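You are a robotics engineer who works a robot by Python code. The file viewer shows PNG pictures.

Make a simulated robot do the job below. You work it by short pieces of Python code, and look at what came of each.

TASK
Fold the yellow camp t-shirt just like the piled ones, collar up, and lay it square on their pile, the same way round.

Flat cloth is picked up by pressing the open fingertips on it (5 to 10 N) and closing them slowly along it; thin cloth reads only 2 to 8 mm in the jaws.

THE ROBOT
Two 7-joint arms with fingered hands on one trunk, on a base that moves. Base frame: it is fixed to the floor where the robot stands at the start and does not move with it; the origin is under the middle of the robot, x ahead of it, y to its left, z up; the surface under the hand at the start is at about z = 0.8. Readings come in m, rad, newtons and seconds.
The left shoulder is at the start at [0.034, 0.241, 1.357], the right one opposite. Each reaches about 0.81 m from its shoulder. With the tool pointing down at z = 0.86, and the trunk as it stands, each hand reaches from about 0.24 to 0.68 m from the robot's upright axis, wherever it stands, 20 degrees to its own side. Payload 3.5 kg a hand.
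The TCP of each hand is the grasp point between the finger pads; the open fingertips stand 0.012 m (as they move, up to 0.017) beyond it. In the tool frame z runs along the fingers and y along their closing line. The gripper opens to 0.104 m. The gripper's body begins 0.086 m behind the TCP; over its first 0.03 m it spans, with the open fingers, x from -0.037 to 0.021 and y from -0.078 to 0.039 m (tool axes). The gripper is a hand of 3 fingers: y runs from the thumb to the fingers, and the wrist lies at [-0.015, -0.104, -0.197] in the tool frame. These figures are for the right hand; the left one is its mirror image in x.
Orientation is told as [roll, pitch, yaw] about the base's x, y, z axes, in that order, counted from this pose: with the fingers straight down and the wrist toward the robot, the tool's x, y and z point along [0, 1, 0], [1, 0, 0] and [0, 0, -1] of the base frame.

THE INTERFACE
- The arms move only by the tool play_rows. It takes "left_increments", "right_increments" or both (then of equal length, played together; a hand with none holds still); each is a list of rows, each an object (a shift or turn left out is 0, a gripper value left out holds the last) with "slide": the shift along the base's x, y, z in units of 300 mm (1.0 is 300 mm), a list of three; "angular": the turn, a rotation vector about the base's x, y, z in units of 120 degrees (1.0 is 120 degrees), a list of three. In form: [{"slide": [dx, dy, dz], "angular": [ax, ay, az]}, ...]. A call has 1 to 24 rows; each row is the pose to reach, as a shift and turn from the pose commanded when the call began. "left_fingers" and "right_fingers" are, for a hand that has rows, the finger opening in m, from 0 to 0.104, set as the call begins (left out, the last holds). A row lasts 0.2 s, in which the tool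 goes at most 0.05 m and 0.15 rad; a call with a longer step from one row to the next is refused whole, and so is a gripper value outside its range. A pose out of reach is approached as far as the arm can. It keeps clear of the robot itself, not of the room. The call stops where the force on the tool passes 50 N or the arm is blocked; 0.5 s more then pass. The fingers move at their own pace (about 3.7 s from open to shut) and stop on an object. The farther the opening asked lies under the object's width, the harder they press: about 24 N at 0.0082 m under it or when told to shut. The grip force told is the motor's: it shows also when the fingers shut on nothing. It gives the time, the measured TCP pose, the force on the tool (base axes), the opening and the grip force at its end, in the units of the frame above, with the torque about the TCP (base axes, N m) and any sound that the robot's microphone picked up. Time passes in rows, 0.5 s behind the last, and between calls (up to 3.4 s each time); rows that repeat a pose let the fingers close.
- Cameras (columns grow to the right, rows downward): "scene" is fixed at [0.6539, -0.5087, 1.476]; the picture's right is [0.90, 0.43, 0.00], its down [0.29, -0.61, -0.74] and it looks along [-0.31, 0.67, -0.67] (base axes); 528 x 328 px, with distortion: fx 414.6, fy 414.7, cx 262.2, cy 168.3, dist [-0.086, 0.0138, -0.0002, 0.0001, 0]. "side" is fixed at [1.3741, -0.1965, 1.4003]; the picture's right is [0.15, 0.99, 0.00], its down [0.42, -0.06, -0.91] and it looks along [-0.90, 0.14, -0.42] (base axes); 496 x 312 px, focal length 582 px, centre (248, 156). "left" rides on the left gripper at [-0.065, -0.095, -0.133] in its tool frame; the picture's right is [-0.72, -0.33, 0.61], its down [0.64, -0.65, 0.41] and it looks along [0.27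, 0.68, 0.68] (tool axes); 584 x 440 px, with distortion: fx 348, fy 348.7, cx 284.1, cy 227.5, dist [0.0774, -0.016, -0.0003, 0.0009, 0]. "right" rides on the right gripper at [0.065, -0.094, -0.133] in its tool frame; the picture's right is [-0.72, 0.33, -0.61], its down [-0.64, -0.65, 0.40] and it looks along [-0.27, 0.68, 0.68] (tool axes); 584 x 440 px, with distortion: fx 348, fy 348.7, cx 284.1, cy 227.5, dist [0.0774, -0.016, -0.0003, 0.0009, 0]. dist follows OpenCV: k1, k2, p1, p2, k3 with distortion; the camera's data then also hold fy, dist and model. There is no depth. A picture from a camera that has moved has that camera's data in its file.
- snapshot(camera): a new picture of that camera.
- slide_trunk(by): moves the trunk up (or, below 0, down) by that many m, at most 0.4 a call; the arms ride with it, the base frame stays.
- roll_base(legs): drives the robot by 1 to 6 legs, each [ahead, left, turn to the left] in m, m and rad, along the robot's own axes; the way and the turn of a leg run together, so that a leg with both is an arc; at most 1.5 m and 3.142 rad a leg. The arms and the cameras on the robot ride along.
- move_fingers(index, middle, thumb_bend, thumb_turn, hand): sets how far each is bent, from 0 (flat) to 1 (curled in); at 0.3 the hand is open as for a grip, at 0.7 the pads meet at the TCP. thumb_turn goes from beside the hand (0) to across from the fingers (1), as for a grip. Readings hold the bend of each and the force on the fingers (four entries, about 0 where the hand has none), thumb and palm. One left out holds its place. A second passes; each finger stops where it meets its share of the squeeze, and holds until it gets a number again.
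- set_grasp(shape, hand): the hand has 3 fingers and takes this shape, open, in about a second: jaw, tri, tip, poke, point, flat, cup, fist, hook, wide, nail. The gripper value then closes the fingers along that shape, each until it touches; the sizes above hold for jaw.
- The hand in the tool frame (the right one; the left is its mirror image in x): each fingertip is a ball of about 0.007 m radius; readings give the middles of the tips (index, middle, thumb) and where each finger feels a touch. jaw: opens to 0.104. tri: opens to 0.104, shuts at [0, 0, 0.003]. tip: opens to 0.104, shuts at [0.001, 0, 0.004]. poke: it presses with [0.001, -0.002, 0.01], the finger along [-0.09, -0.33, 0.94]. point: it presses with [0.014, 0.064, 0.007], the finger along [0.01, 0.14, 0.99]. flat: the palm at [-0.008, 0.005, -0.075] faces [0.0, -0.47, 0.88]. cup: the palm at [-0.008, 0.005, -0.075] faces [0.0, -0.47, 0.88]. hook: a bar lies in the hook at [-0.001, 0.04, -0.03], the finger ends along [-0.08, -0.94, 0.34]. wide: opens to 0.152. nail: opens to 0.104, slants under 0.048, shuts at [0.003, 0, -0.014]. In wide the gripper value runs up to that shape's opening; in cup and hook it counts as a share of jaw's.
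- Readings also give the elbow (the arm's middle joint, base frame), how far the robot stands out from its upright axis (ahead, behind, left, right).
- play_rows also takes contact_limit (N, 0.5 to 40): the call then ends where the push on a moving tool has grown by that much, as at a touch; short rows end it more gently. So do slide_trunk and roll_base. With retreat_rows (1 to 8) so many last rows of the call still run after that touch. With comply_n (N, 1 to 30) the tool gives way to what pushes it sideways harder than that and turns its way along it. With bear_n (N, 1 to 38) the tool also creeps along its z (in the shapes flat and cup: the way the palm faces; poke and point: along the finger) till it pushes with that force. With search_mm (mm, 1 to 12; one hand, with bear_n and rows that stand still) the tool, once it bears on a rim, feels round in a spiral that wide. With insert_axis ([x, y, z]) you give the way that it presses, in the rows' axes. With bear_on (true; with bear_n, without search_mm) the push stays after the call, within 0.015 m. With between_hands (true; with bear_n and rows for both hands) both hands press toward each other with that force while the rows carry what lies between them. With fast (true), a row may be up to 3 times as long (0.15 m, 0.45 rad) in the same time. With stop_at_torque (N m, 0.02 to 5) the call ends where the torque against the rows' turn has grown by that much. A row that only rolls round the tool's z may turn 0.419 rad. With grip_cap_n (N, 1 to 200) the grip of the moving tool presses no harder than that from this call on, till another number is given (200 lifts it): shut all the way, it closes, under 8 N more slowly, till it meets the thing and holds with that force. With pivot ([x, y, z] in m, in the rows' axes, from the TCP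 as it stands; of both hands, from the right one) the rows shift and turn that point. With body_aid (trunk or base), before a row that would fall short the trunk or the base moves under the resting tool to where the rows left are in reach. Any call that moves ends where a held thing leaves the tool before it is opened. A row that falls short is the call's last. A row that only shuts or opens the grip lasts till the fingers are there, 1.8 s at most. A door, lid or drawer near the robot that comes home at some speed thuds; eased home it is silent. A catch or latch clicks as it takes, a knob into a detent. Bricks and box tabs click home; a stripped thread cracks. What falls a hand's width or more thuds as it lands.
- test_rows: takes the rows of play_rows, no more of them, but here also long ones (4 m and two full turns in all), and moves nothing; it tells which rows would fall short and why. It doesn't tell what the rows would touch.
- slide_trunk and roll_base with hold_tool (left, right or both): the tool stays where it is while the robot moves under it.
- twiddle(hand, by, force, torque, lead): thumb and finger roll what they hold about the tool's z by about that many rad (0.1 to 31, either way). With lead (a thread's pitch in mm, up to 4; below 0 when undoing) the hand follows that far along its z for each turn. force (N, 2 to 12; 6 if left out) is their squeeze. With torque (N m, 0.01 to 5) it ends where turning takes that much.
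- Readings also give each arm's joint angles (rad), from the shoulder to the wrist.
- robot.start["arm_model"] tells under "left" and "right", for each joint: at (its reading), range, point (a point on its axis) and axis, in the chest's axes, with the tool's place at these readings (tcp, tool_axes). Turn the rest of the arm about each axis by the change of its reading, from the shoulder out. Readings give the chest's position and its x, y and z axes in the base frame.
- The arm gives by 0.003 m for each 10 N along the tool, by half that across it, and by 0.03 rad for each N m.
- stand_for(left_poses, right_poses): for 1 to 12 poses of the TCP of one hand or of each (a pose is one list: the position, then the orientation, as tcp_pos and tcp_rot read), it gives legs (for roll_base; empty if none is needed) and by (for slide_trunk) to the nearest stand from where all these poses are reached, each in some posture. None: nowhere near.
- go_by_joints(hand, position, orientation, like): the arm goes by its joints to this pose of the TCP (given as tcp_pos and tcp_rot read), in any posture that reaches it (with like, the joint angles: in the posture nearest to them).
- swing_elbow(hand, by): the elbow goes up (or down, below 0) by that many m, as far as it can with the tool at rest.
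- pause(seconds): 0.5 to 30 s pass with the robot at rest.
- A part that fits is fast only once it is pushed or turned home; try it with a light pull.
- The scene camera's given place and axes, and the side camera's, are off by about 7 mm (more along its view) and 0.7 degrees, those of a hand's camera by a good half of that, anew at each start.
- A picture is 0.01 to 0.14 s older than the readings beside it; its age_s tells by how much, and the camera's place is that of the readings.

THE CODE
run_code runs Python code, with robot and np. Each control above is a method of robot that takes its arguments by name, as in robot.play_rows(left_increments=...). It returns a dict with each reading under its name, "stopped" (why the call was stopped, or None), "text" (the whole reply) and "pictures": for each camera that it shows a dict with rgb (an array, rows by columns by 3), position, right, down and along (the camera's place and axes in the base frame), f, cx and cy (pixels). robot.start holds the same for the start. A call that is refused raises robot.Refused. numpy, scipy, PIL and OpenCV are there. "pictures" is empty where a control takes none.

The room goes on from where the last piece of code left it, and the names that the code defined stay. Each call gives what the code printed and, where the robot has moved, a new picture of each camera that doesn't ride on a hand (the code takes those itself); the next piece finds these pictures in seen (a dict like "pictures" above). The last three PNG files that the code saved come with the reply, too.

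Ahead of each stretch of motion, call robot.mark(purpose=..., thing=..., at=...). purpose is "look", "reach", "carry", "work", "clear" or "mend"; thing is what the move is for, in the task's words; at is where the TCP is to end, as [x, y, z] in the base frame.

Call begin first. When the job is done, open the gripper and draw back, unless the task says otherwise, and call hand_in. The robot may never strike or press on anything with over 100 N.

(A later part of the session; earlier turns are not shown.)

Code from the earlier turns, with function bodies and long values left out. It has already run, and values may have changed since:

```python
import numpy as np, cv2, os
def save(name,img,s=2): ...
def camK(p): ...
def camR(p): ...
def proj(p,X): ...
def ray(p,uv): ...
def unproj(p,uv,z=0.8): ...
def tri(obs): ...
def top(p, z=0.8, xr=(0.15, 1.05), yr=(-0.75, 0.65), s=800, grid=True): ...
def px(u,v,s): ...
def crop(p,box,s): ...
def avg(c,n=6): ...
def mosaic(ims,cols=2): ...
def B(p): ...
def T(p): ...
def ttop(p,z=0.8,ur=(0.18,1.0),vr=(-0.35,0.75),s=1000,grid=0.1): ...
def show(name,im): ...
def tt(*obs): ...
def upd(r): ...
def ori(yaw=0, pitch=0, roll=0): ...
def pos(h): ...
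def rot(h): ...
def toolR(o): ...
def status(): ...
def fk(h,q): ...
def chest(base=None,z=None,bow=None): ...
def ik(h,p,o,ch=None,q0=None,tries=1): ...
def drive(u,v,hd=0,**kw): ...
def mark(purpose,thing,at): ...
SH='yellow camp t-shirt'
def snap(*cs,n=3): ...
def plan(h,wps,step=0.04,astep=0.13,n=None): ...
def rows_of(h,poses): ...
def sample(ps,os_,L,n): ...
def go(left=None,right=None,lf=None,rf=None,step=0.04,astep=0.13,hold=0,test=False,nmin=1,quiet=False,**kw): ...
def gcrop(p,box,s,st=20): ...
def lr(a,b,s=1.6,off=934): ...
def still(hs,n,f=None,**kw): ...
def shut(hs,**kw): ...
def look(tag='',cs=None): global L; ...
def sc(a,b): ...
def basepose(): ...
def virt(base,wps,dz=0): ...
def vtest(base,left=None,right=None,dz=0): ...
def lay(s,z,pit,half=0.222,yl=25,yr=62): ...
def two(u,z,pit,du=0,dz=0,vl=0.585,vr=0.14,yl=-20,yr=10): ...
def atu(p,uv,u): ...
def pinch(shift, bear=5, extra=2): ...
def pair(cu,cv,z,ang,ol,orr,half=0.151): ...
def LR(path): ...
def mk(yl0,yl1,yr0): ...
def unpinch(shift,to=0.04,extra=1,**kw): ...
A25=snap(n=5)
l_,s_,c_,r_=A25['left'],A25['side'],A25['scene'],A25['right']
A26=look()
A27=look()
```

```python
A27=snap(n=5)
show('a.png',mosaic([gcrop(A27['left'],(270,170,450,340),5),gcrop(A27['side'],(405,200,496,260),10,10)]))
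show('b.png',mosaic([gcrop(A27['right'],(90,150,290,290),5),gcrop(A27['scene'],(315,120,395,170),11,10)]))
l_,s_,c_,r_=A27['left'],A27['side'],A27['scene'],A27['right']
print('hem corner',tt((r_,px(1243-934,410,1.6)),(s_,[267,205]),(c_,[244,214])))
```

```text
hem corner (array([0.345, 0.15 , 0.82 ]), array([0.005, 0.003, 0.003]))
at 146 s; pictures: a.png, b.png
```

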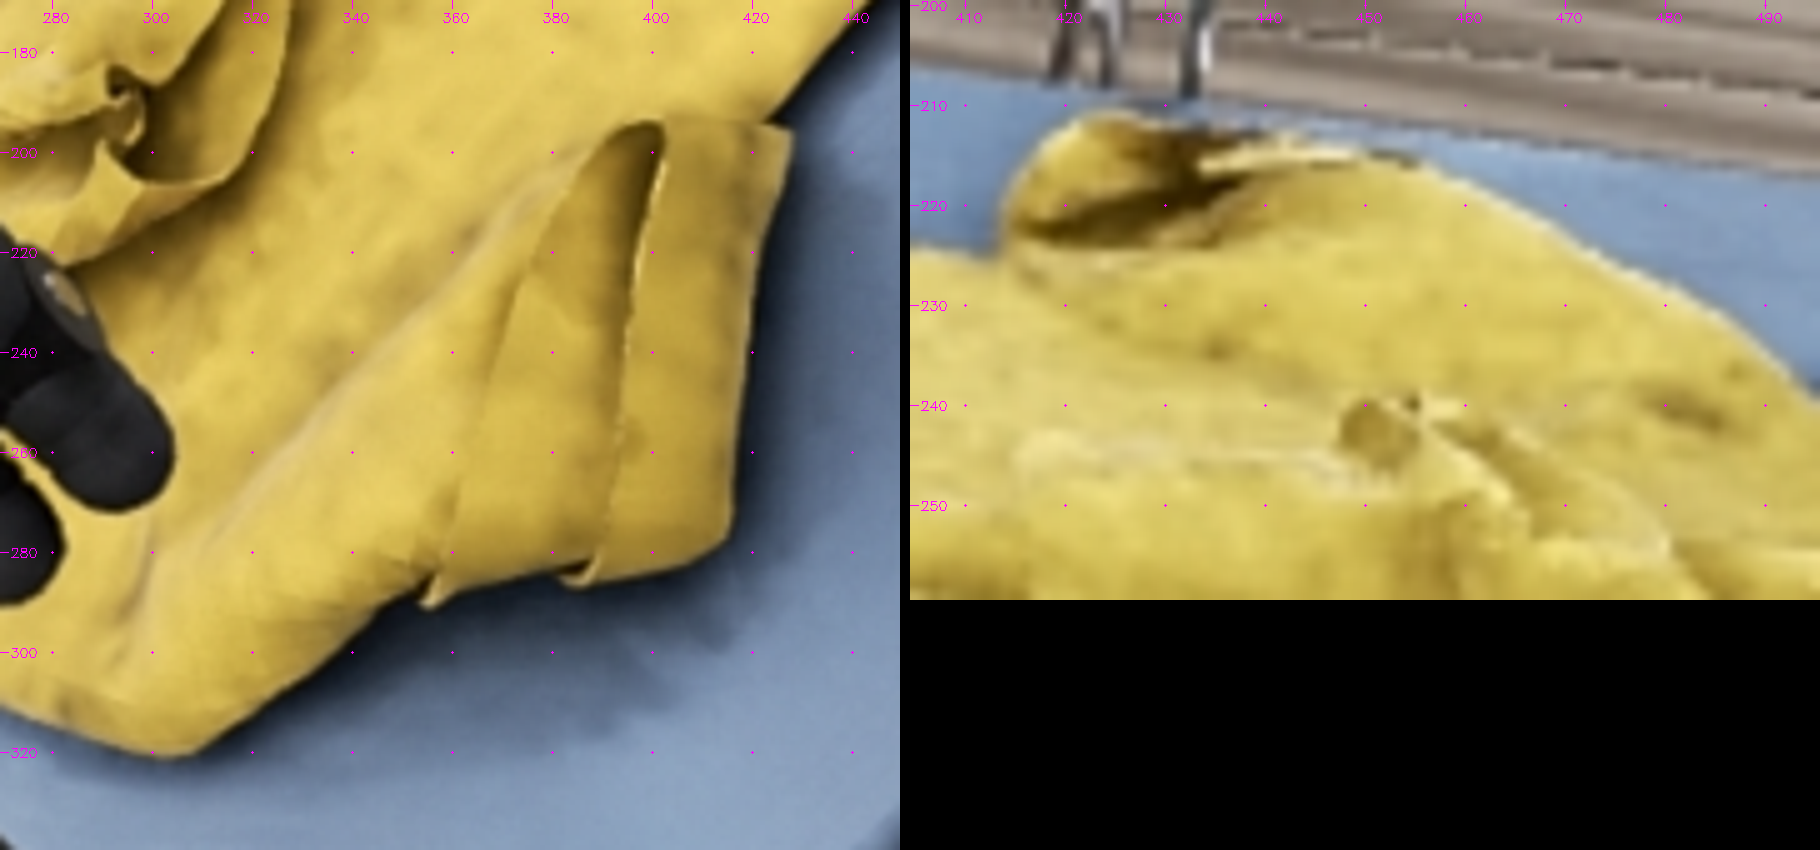

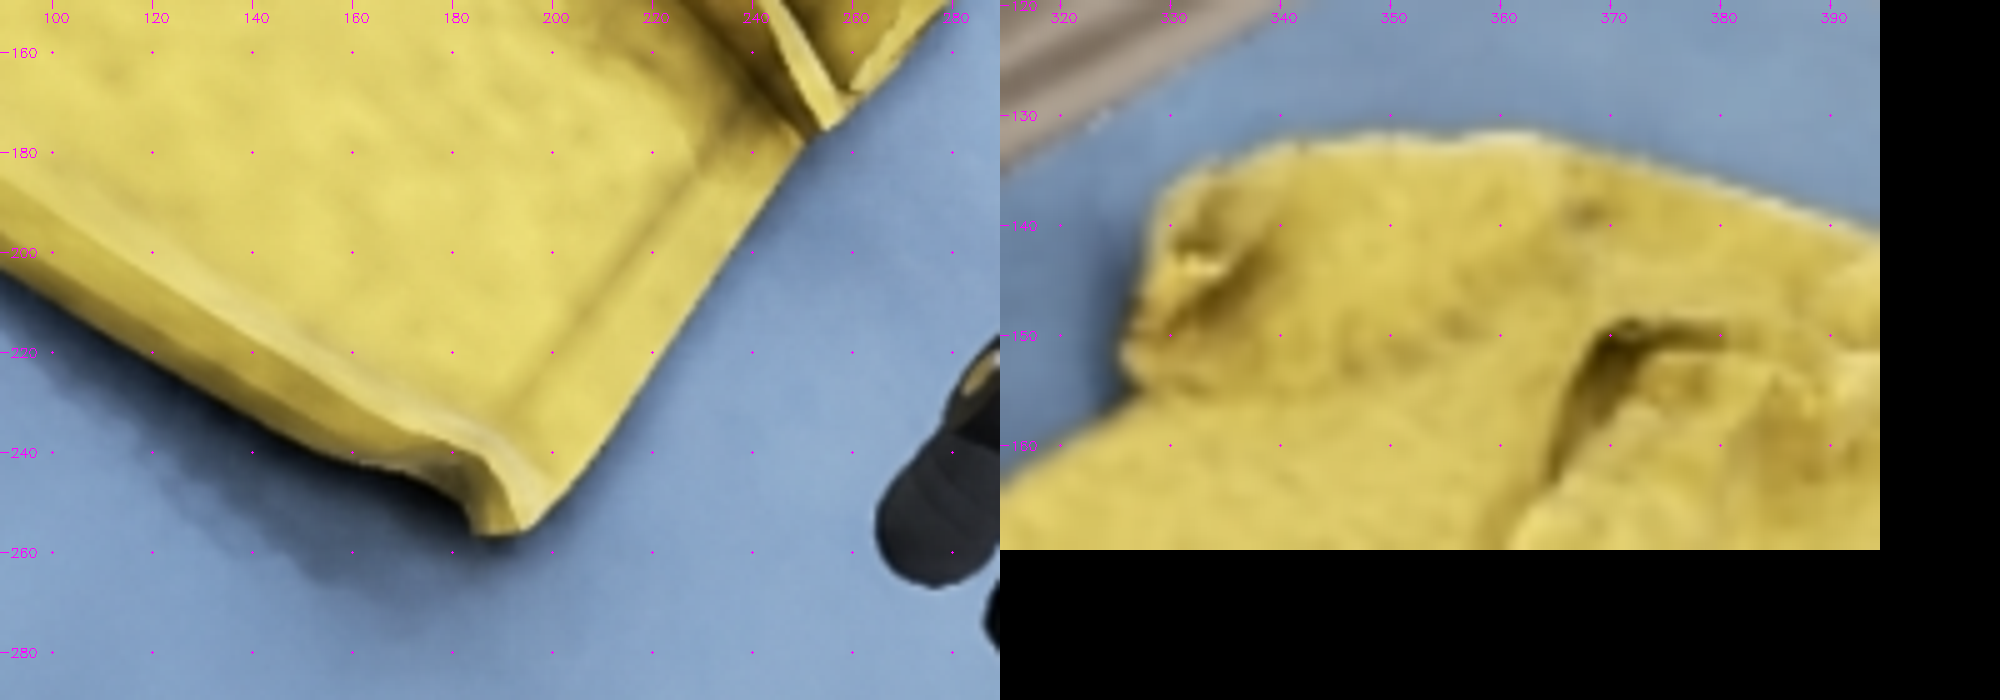

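```python
print('cuff low corner',tt((l_,[400,194]),(s_,[433,216])),tt((l_,[400,194]),(c_,[333,143])))
print('low bend',tt((l_,[428,195]),(s_,[415,219])),tt((l_,[428,195]),(c_,[326,151])))
print('tip',tt((l_,[416,278]),(c_,[330,136])))
print('shoulder bend',tt((l_,[305,321]),(c_,[363,132])))
for z in(0.812,0.83):
    print(z,np.round(T(unproj(l_,[[400,194],[370,240],[396,240],[420,240],[355,290],[385,286],[416,278]],z)),3)[:,:2].tolist())
```

```text
cuff low corner (array([0.322, 0.458, 0.832]), array([0.008, 0.008])) (array([0.319, 0.451, 0.835]), array([0., 0.]))
low bend (array([0.315, 0.436, 0.815]), array([0.001, 0.001])) (array([0.314, 0.436, 0.815]), array([0.001, 0.001]))
tip (array([0.279, 0.488, 0.815]), array([0., 0.]))
shoulder bend (array([0.322, 0.571, 0.812]), array([0., 0.]))
0.812 [[0.336, 0.447], [0.328, 0.488], [0.311, 0.476], [0.297, 0.466], [0.307, 0.524], [0.292, 0.506], [0.28, 0.488]]
0.83 [[0.323, 0.45], [0.315, 0.488], [0.299, 0.477], [0.287, 0.467], [0.296, 0.521], [0.282, 0.504], [0.271, 0.487]]
at 146 s; pictures: none, as the robot has not moved
```

```python
mark('reach',SH,[0.35,0.172,0.814])
go(left=[([0.303,0.48,0.865],ori(22,0)),([0.303,0.479,0.8255],ori(22,0))],right=[([0.347,0.172,0.855],ori(0,0)),([0.347,0.172,0.8135],ori(0,0))],lf=0.042,rf=0.034,step=0.018)
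pinch({'left':[0,0,0],'right':[0.015,0,-0.001]},bear=None)
mark('work',SH,[0.315,0.17,0.822])
go(left=[([0.29,0.485,0.84],ori(15,0)),([0.262,0.495,0.835],ori(5,0))],right=[([0.35,0.171,0.822],None),([0.318,0.168,0.822],None)],step=0.012)
A28=look()
show('b.png',mosaic([ttop(A28[c],0.808,(0.2,0.62),(0.08,0.68),1500,0.05) for c in ['scene','side']],2))
```

```text
left pos [0.303 0.479 0.825] rpy [ 0. -0. 22.] F [0.2 0.8 0.1] gap 0.041 grip 0.0 q [ 0.56  0.45 -1.09  1.89 -0.02 -1.63  1.45] elb [0.07 0.7  1.01]
right pos [0.347 0.172 0.814] rpy [-0.  0. -0.] F [-0.2 -0.2  3. ] gap 0.0347 grip 0.1 q [ 1.12  0.72 -1.72  1.79  0.33 -1.05  1.52] elb [ 0.13 -0.07  1.13]
t 147.9 base [-0.129  0.349] -0.3 chest [-0.097  0.351  1.258] stopped None
["left joints allow a turn about the tool's z of: [4.363, -0.873]", "right joints allow a turn about the tool's z of: [2.618, -0.873]"]
left pos [0.303 0.479 0.825] rpy [ 0. -0. 22.] F [ 0.   0.7 -0.1] gap 0.0 grip 23.9 q [ 0.56  0.45 -1.09  1.89 -0.02 -1.63  1.45] elb [0.07 0.7  1.01]
right pos [0.362 0.172 0.813] rpy [-0.  0. -0.] F [ 0.2 -0.6  3.3] gap 0.0 grip 24.4 q [ 1.13  0.7  -1.71  1.73  0.36 -1.02  1.49] elb [ 0.13 -0.06  1.13]
t 150.6 base [-0.129  0.349] -0.3 chest [-0.097  0.35   1.258] stopped None
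left pos [0.262 0.495 0.834] rpy [-0.  0.  5.] F [ 0.3 -0.2 -0.4] gap 0.0 grip 24.0 q [ 0.52  0.66 -1.12  2.12  0.05 -1.48  1.3 ] elb [0.04 0.76 1.03]
right pos [0.318 0.168 0.821] rpy [-0.  0. -0.] F [-0.4  0.1  0.1] gap 0.0 grip 23.9 q [ 1.11  0.79 -1.74  1.93  0.29 -1.12  1.56] elb [ 0.12 -0.09  1.13]
t 152.8 base [-0.129  0.349] -0.3 chest [-0.097  0.35   1.257] stopped None
["left joints allow a turn about the tool's z of: [4.363, -1.047]", "right joints allow a turn about the tool's z of: [2.094, -1.047]"]
at 153 s; pictures: scene, side, a.png, b.png
```

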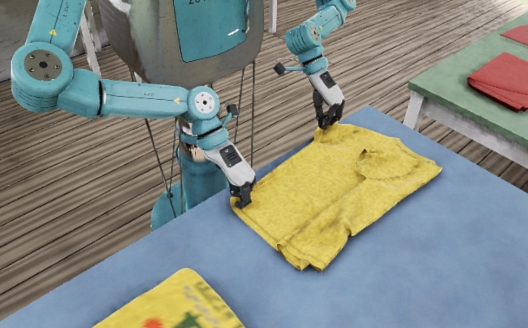

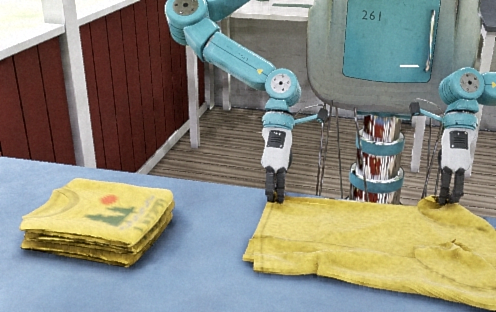

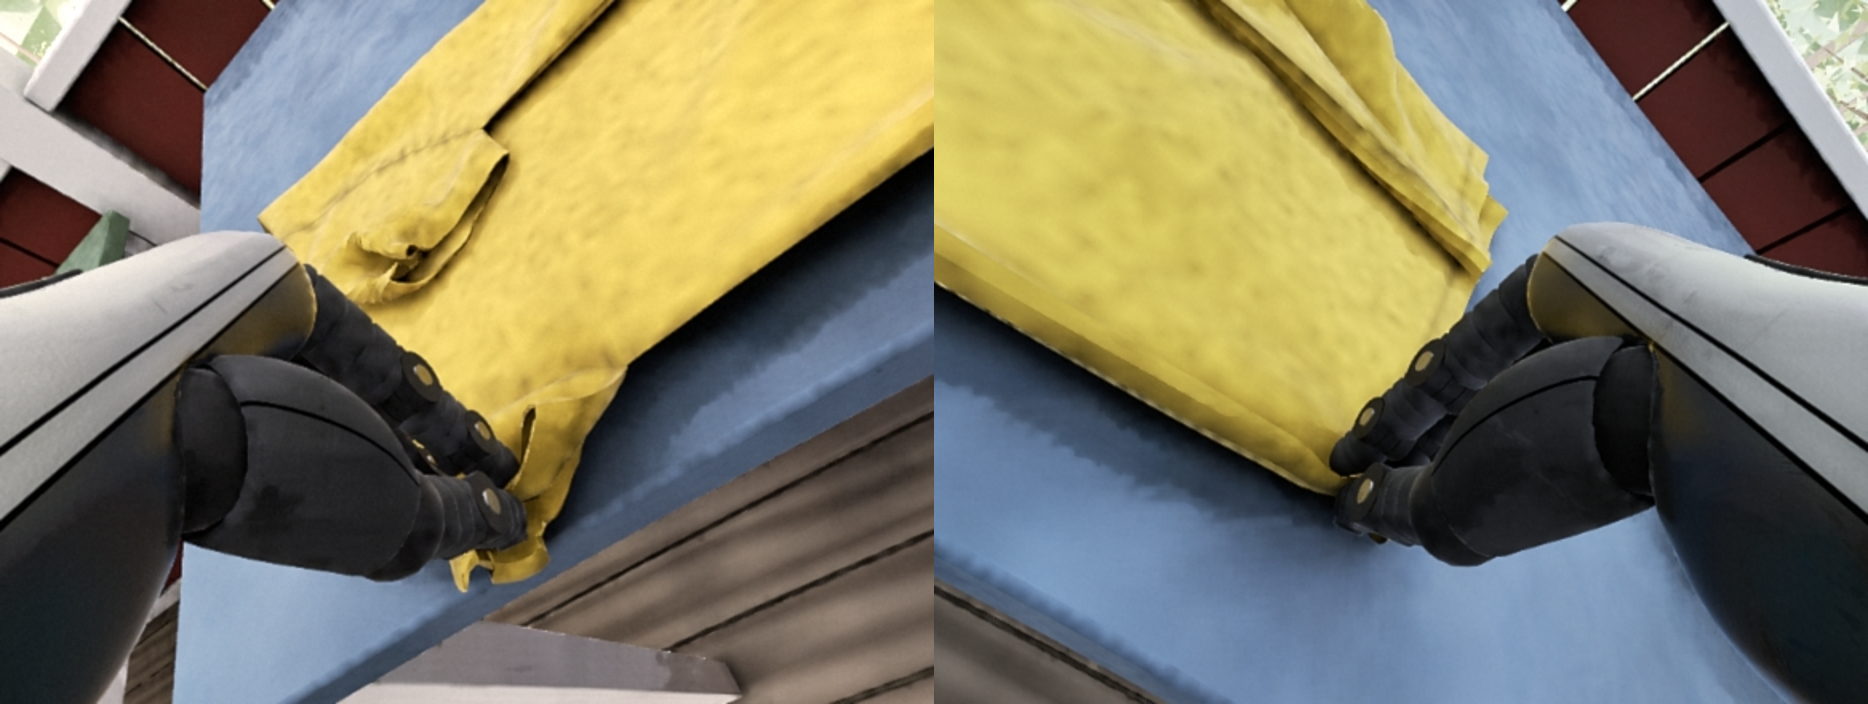

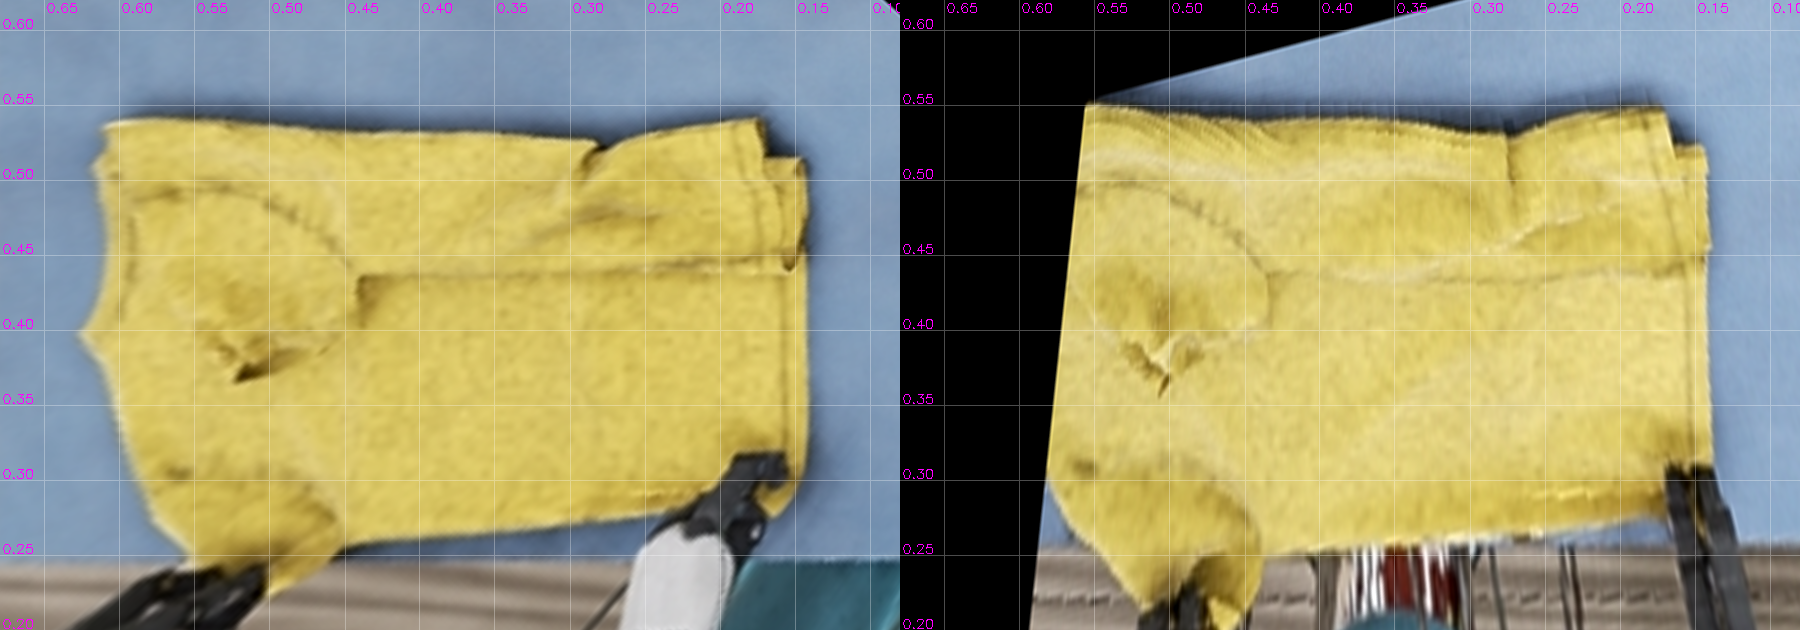

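```python
mark('work',SH,[0.435,0.50,0.832])
wl=[([0.30,0.498,0.868],ori(3,3)),([0.355,0.503,0.892],ori(0,10)),([0.405,0.505,0.868],ori(0,17)),([0.432,0.505,0.836],ori(0,20))]
wr=[([0.333,0.166,0.837],ori(0,3)),([0.352,0.165,0.844],ori(0,10)),([0.368,0.165,0.837],ori(0,17)),([0.378,0.165,0.826],ori(0,20))]
r=go(left=wl,right=wr,test=True)
if 'every row is in reach' in r['text']:
    go(left=wl,right=wr,step=0.016)
    A29=look()
    show('b.png',mosaic([ttop(A29[c],0.808,(0.25,0.62),(0.08,0.68),1500,0.05) for c in ['scene','side']],2))
```

```text
every row is in reach
left fingertips at the last pose, as now bent (base frame): [[0.597, 0.281, 0.832], [0.6, 0.301, 0.835], [0.589, 0.291, 0.835]]
right fingertips at the last pose, as now bent (base frame): [[0.415, 0.005, 0.822], [0.41, -0.011, 0.822], [0.403, 0.0, 0.826]]
left pos [0.433 0.505 0.837] rpy [-0. 19. -0.] F [0.1 0.3 0. ] gap 0.0 grip 23.7 q [ 0.97  0.33 -0.98  1.13  0.68 -1.3   0.64] elb [0.16 0.66 1.08]
right pos [0.378 0.165 0.826] rpy [ 0. 20.  0.] F [-0.6  1.1  0.4] gap 0.0 grip 24.2 q [ 1.29  0.6  -1.7   1.44  1.02 -1.03  1.04] elb [ 0.17 -0.04  1.16]
t 156.3 base [-0.129  0.349] -0.3 chest [-0.097  0.35   1.257] stopped None
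["left joints allow a turn about the tool's z of: [1.047, -1.047]", "right joints allow a turn about the tool's z of: [1.396, -1.396]"]
at 156 s; pictures: scene, side, a.png, b.png
```

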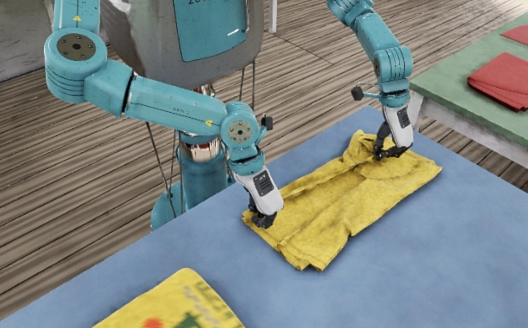

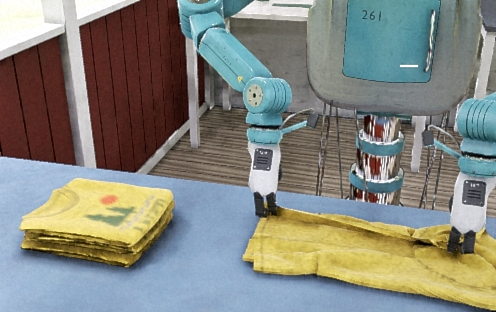

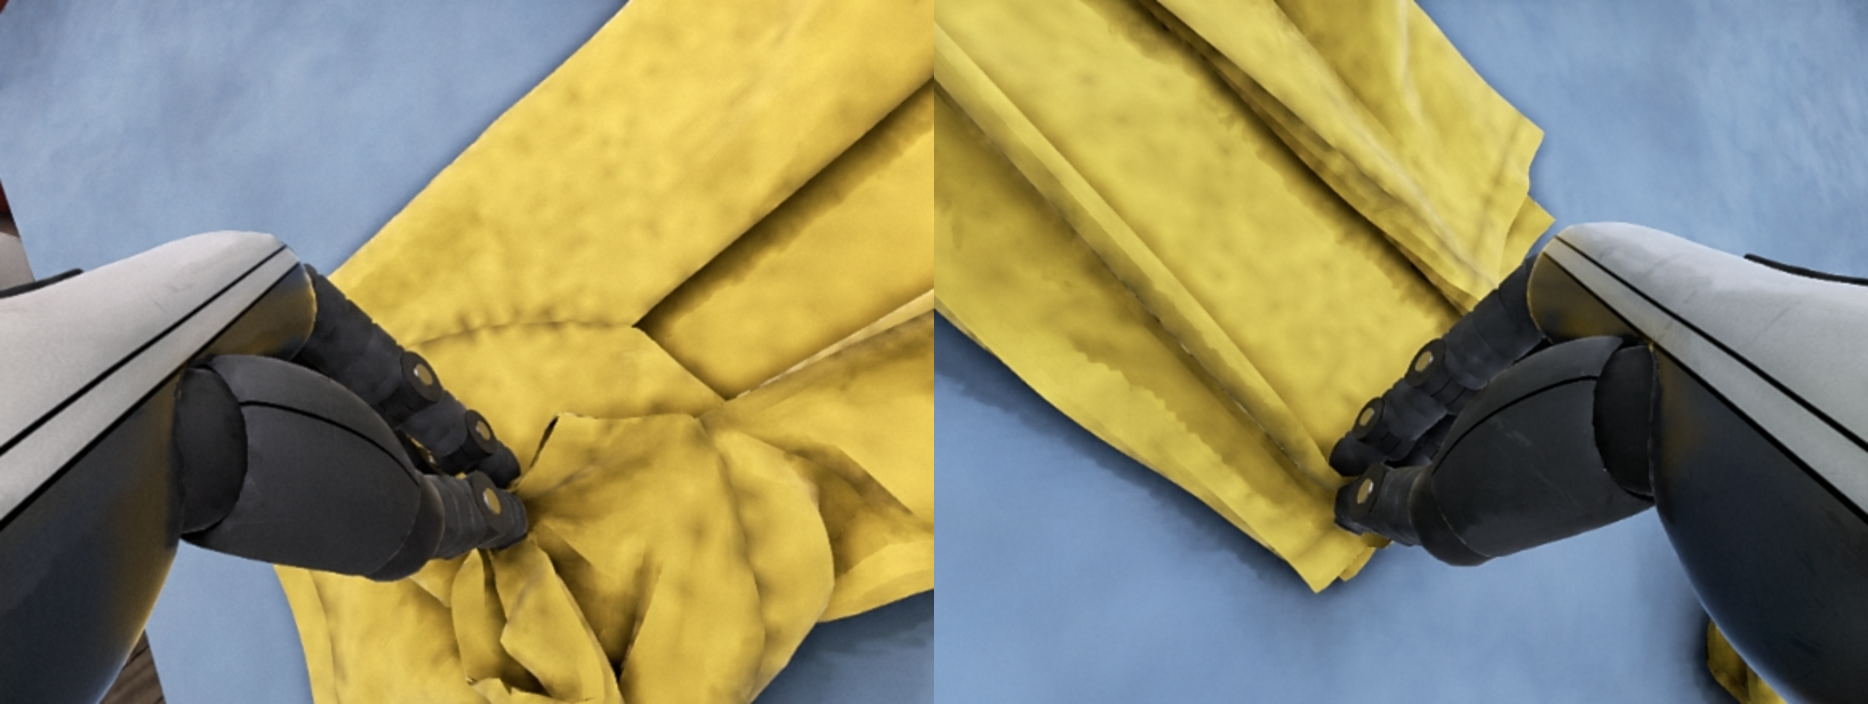

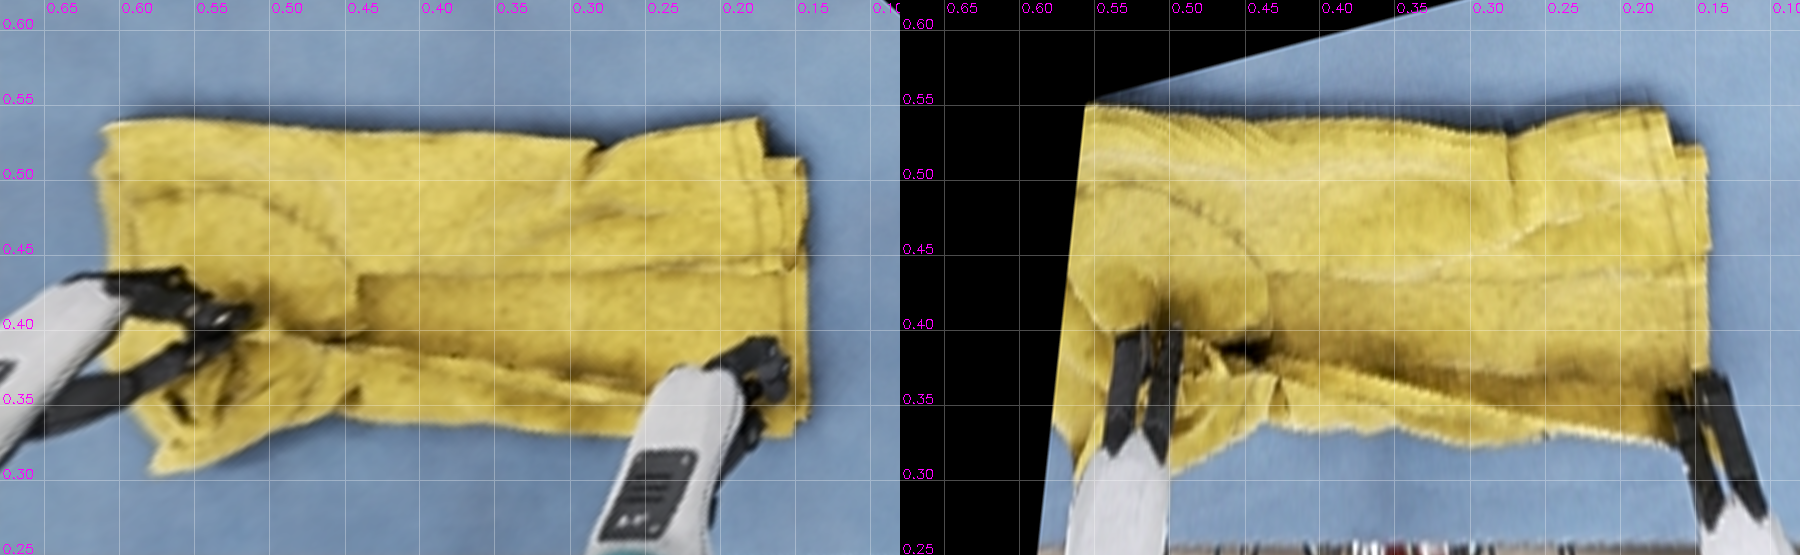

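```python
mark('work',SH,[0.402,0.163,0.823])
go(left=[([0.443,0.503,0.829],ori(0,14))],right=[([0.402,0.163,0.8235],ori(0,14))],step=0.008,quiet=True)
mark('clear',SH,[0.42,0.15,0.89])
unpinch({'left':[0.006,0,0.006],'right':[0.008,0,0.006]},0.022,extra=0)
go(left=[([0.458,0.503,0.845],ori(0,10)),([0.45,0.53,0.885],ori(0,0)),([0.39,0.585,0.905],ori(0,0))],right=[([0.424,0.163,0.837],ori(0,10)),([0.43,0.15,0.88],ori(0,0)),([0.40,0.12,0.91],ori(0,0))],lf=0.034,step=0.022)
A30=look()
show('b.png',mosaic([ttop(A30[c],0.808,(0.25,0.62),(0.08,0.68),1500,0.05) for c in ['scene','side','left','right']],2))
```

```text
left pos [0.448 0.503 0.835] rpy [ 0. 14. -0.] F [ 0.2  1.1 -0.2] gap 0.0238 grip 0.0 q [ 0.96  0.33 -0.99  1.15  0.6  -1.23  0.68] elb [0.16 0.66 1.08]
right pos [0.41  0.162 0.829] rpy [-0. 14.  0.] F [-1.  -0.2  0. ] gap 0.0234 grip 0.1 q [ 1.28  0.57 -1.69  1.38  0.93 -0.97  1.04] elb [ 0.17 -0.03  1.15]
t 159.8 base [-0.129  0.349] -0.3 chest [-0.097  0.35   1.257] stopped None
left pos [0.39  0.585 0.905] rpy [0. 0. 0.] F [ 0.   1.  -0.7] gap 0.0349 grip 0.1 q [ 0.77  0.8  -0.92  1.86  0.51 -1.24  0.9 ] elb [0.08 0.79 1.09]
right pos [0.4  0.12 0.91] rpy [0. 0. 0.] F [-0.5 -0.6  0.3] gap 0.0234 grip 0.1 q [ 1.35  0.87 -1.66  1.82  0.66 -1.01  1.25] elb [ 0.13 -0.1   1.19]
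t 161.7 base [-0.129  0.349] -0.3 chest [-0.097  0.35   1.258] stopped None
["left joints allow a turn about the tool's z of: [2.443, -2.793]", "right joints allow a turn about the tool's z of: [2.443, -0.698]"]
at 162 s; pictures: scene, side, a.png, b.png
```

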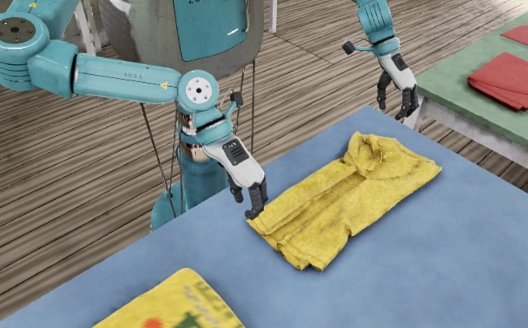

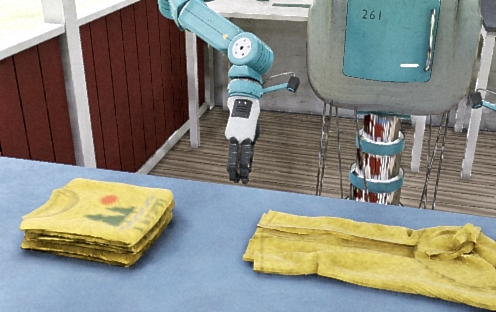

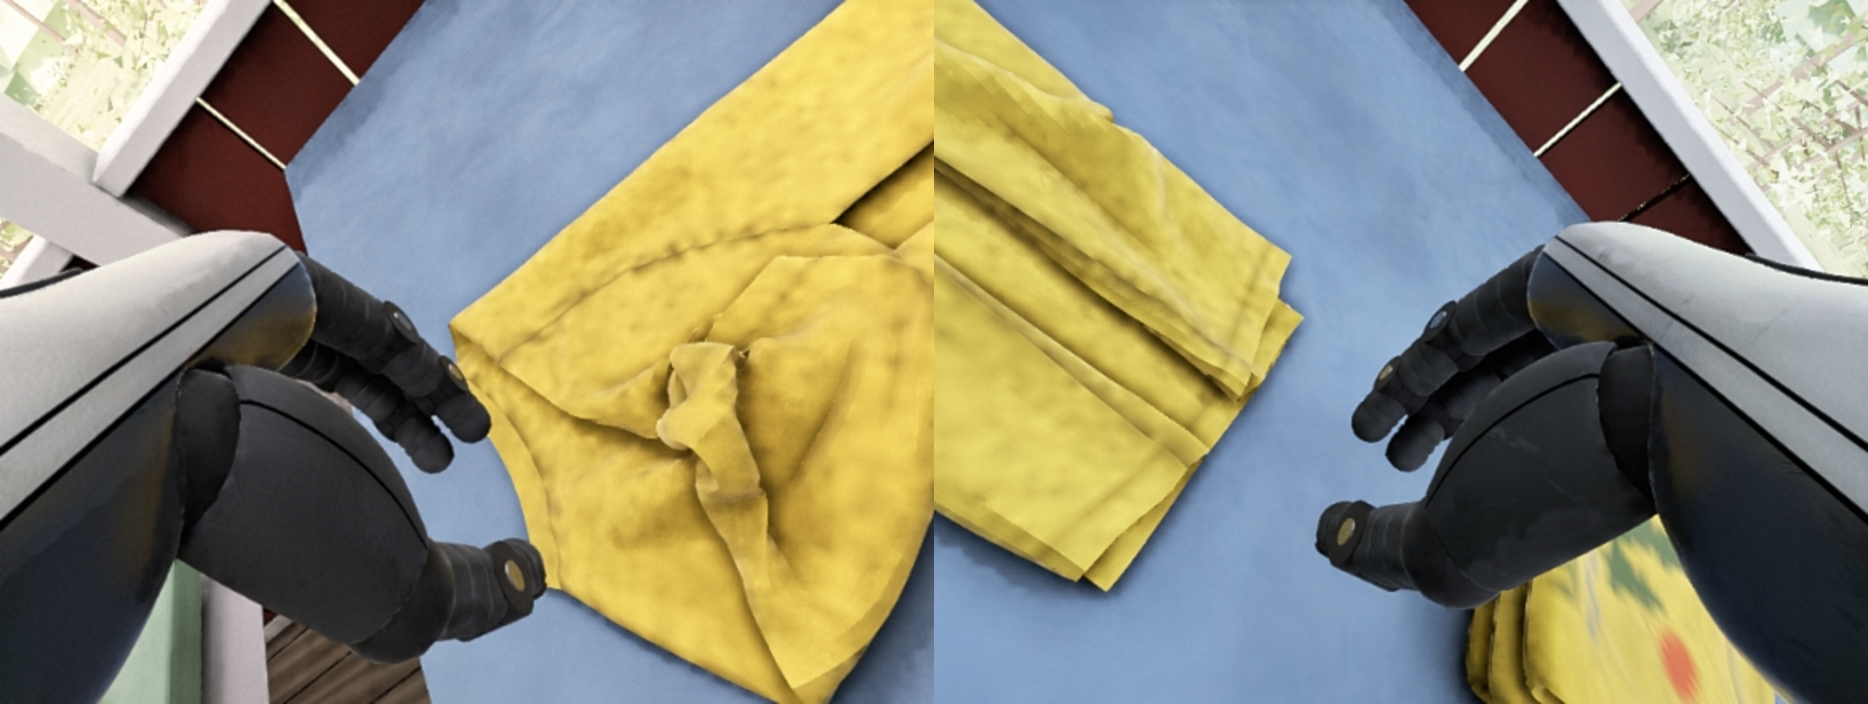

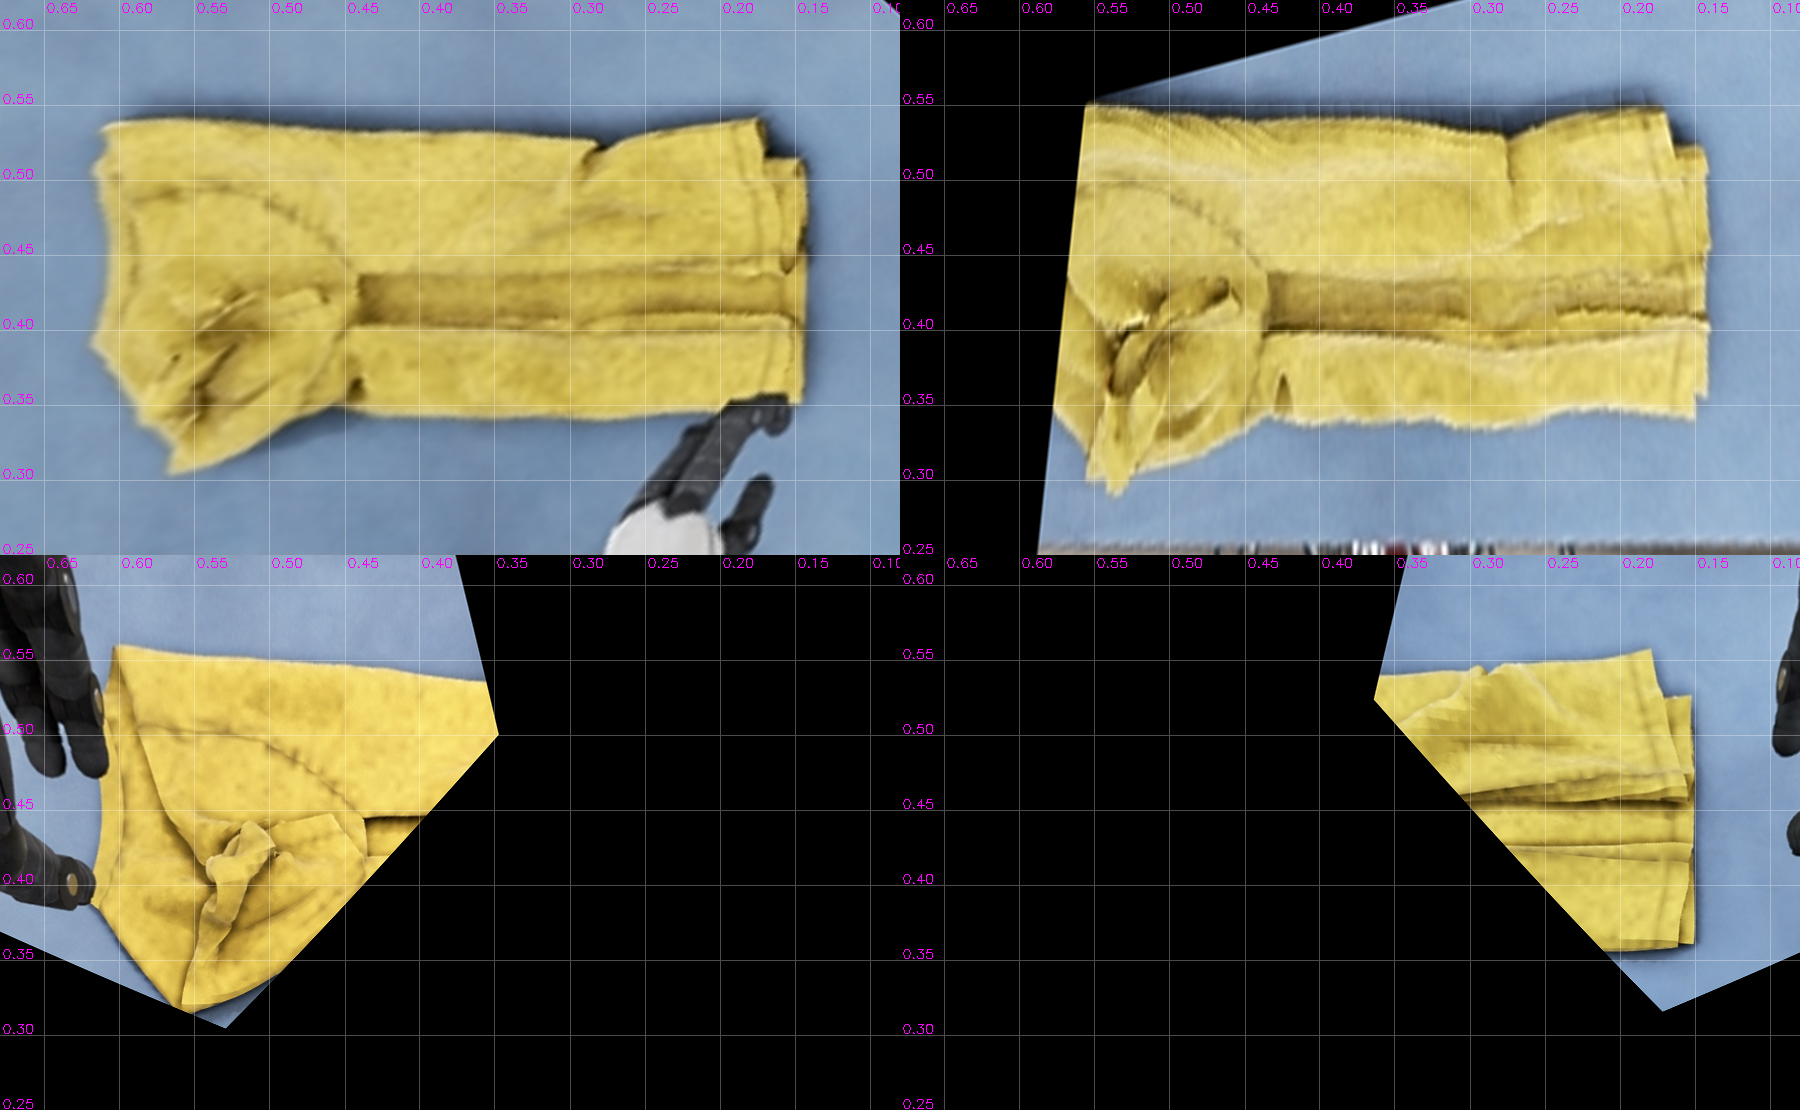

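```python
A30=snap(n=5)
l_,s_,c_,r_=A30['left'],A30['side'],A30['scene'],A30['right']
show('a.png',mosaic([gcrop(l_,(380,140,584,440),3.2),gcrop(s_,(405,210,496,275),10,10)]))
show('b.png',gcrop(c_,(335,120,415,185),12,10))
```

```text
at 162 s; pictures: a.png, b.png
```

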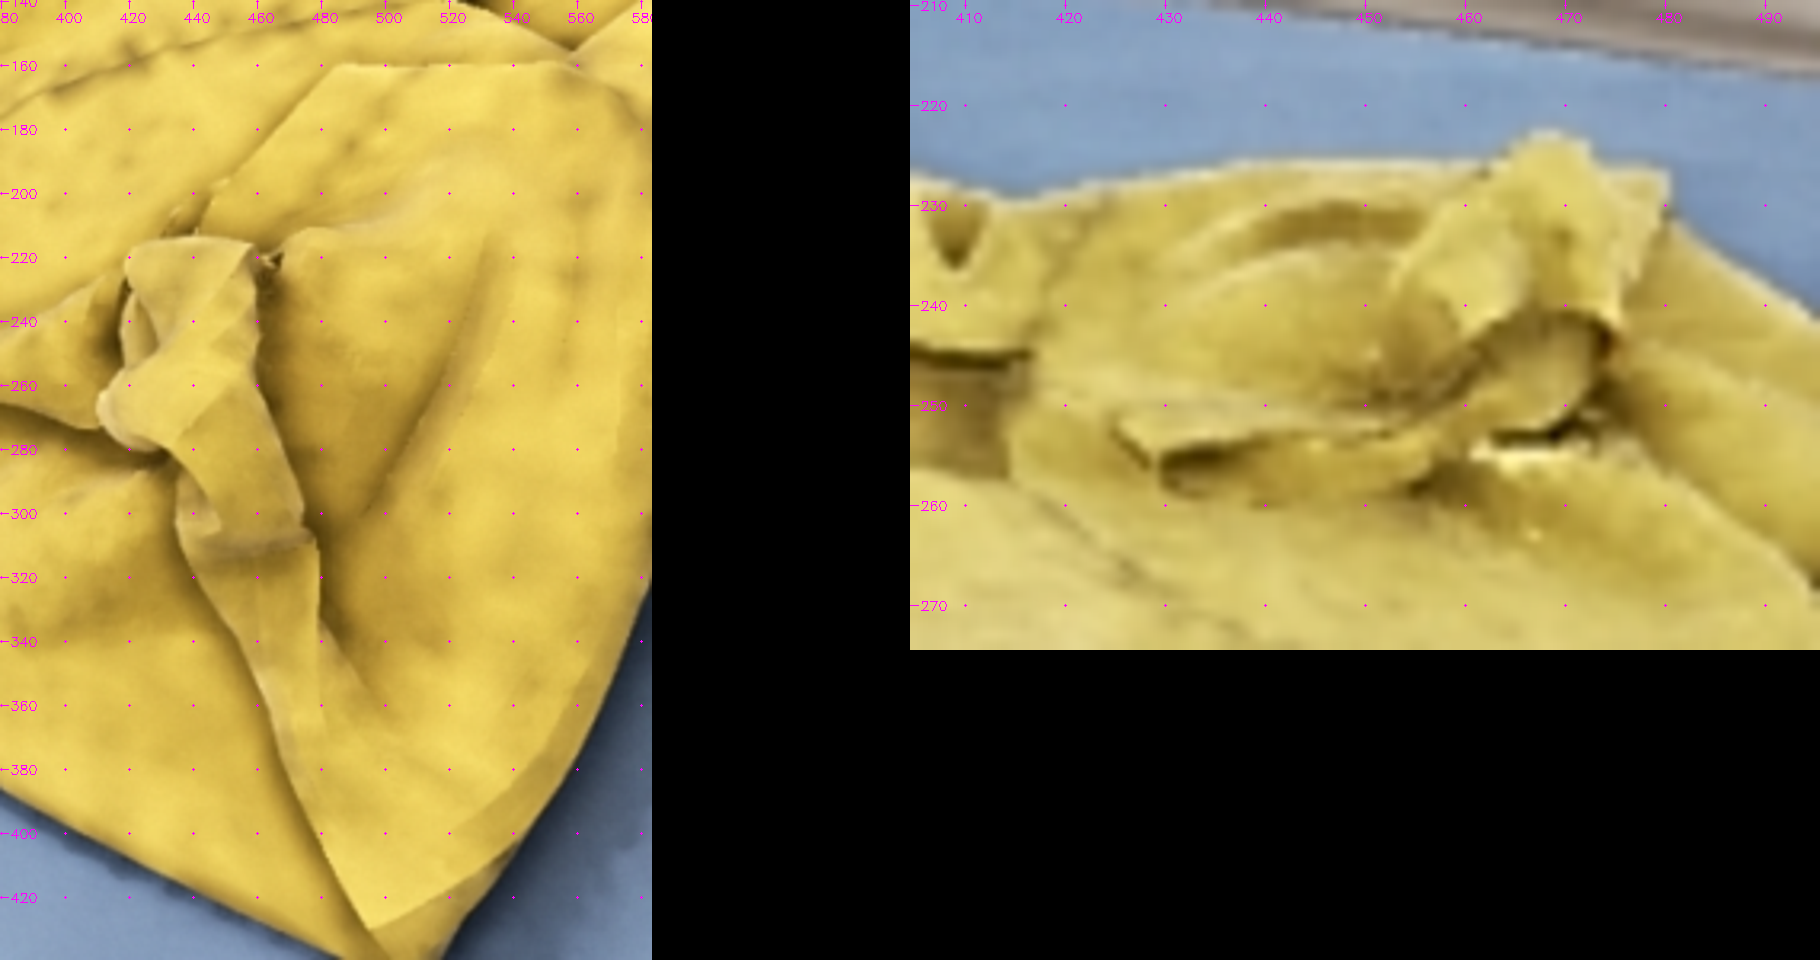

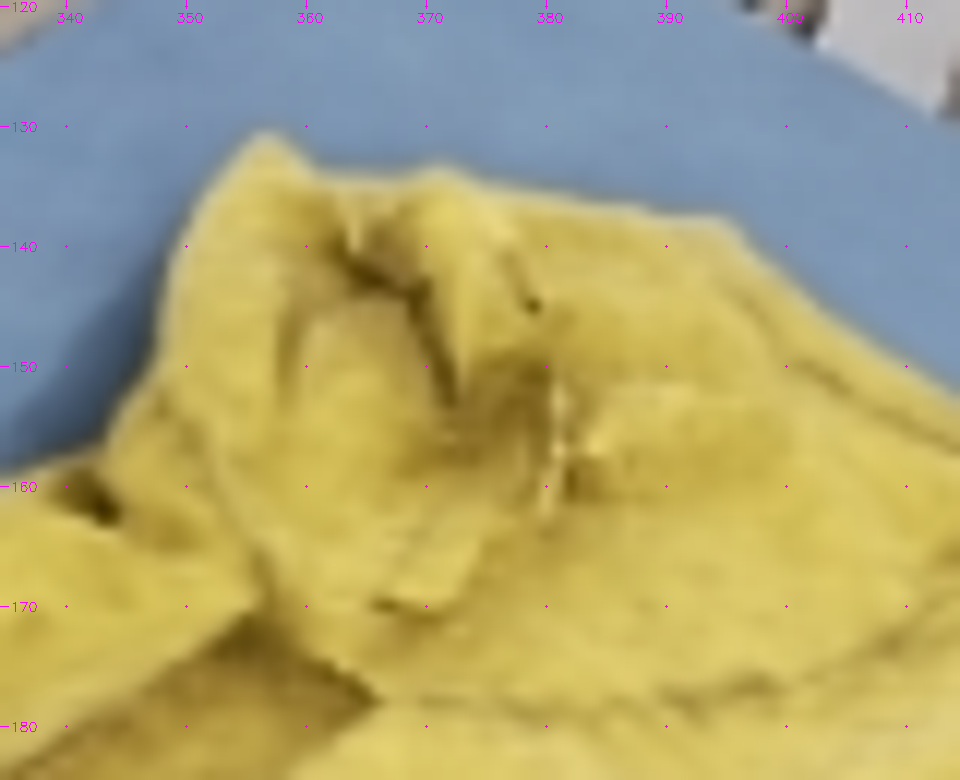

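```python
print('apex',tt((l_,[456,310]),(s_,[468,223])),tt((l_,[456,310]),(c_,[371,134])))
print('c1',tt((l_,[420,220]),(s_,[460,243])))
print('c2',tt((l_,[412,265]),(s_,[475,241])))
print('c3',tt((l_,[458,218]),(s_,[452,238])))
print('fold corner',tt((l_,[495,430]),(s_,[480,227])))
print('cuff low',tt((l_,[485,160]),(s_,[429,256])))
go(left=[([0.39,0.55,0.89],ori(-50,0)),([0.395,0.53,0.87],ori(-80,0)),([0.395,0.53,0.832],ori(-80,0)),([0.475,0.555,0.835],ori(-80,0))],test=True)
```

```text
apex (array([0.362, 0.528, 0.848]), array([0.005, 0.005])) (array([0.365, 0.535, 0.848]), array([0.003, 0.003]))
c1 (array([0.421, 0.512, 0.84 ]), array([0.004, 0.004]))
c2 (array([0.402, 0.536, 0.837]), array([0.002, 0.002]))
c3 (array([0.407, 0.498, 0.839]), array([0.003, 0.003]))
fold corner (array([0.319, 0.554, 0.819]), array([0.002, 0.002]))
cuff low (array([0.441, 0.46 , 0.817]), array([0.002, 0.002]))
left hand would fall short: row 14 (row 14: the arm is stretched; short by 0.014 m and 0.0 rad; the last pose is in reach with the trunk moved by -0.1 m; with body_aid the robot looks for a place from which the rows are in reach)
left fingertips at the last pose, as now bent (base frame): [[0.646, 0.295, 0.831], [0.663, 0.291, 0.831], [0.664, 0.341, 0.832]]
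at 162 s; pictures: scene, side
```

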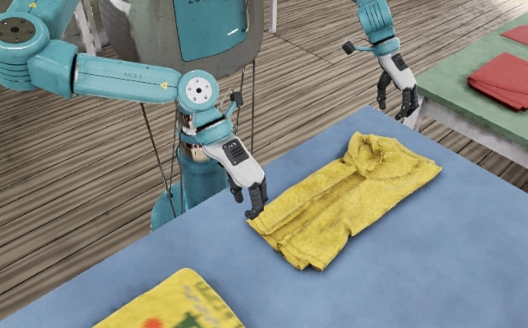

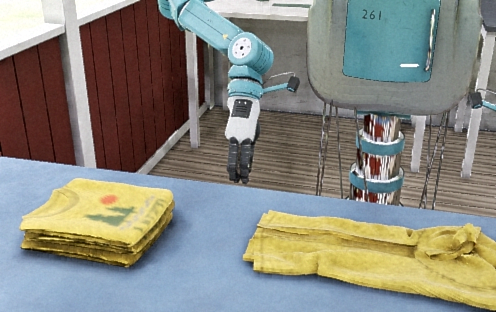

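```python
mark('mend',SH,[0.394,0.524,0.836])
w1=[([0.392,0.545,0.885],ori(-45,0)),([0.394,0.524,0.865],ori(-65,0)),([0.394,0.524,0.836],ori(-65,0))]
w2=[([0.415,0.535,0.865],ori(-62,0)),([0.455,0.548,0.862],ori(-55,0)),([0.482,0.55,0.84],ori(-50,0))]
r=go(left=w1+w2,test=True)
if 'every row is in reach' in r['text']:
    go(left=w1,lf=0.048,step=0.02,quiet=True)
    pinch({'left':[0,0,0]},bear=None)
    mark('mend',SH,[0.482,0.55,0.84])
    go(left=w2,step=0.015)
    A31=look()
    show('b.png',mosaic([ttop(A31[c],0.808,(0.25,0.62),(0.08,0.68),1500,0.05) for c in ['scene','side','left']],2))
```

```text
every row is in reach
left fingertips at the last pose, as now bent (base frame): [[0.663, 0.285, 0.836], [0.679, 0.29, 0.836], [0.655, 0.334, 0.837]]
left pos [0.394 0.524 0.836] rpy [ -0.   0. -65.] F [ 0.1  0.4 -0.5] gap 0.0 grip 24.2 q [ 0.92  0.65 -1.09  1.32  1.45 -0.89 -0.74] elb [0.12 0.75 1.09]
right pos [0.4  0.12 0.91] rpy [0. 0. 0.] F [-0.1 -0.7  0.1] gap 0.0234 grip 0.0 q [ 1.35  0.87 -1.66  1.82  0.66 -1.01  1.25] elb [ 0.13 -0.1   1.19]
t 169.5 base [-0.129  0.349] -0.3 chest [-0.097  0.35   1.258] stopped None
left pos [0.482 0.55  0.84 ] rpy [ -0.   0. -50.] F [-0.1 -0.1 -0.3] gap 0.0 grip 24.1 q [ 1.04  0.46 -1.03  0.86  1.44 -0.87 -0.76] elb [0.16 0.7  1.1 ]
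right pos [0.4  0.12 0.91] rpy [0. 0. 0.] F [-0.1 -0.7  0.3] gap 0.0234 grip 0.0 q [ 1.35  0.87 -1.66  1.82  0.66 -1.01  1.25] elb [ 0.13 -0.1   1.19]
t 171.5 base [-0.129  0.349] -0.3 chest [-0.097  0.35   1.258] stopped None
["left joints allow a turn about the tool's z of: [0.349, -2.094]"]
at 172 s; pictures: scene, side, a.png, b.png
```

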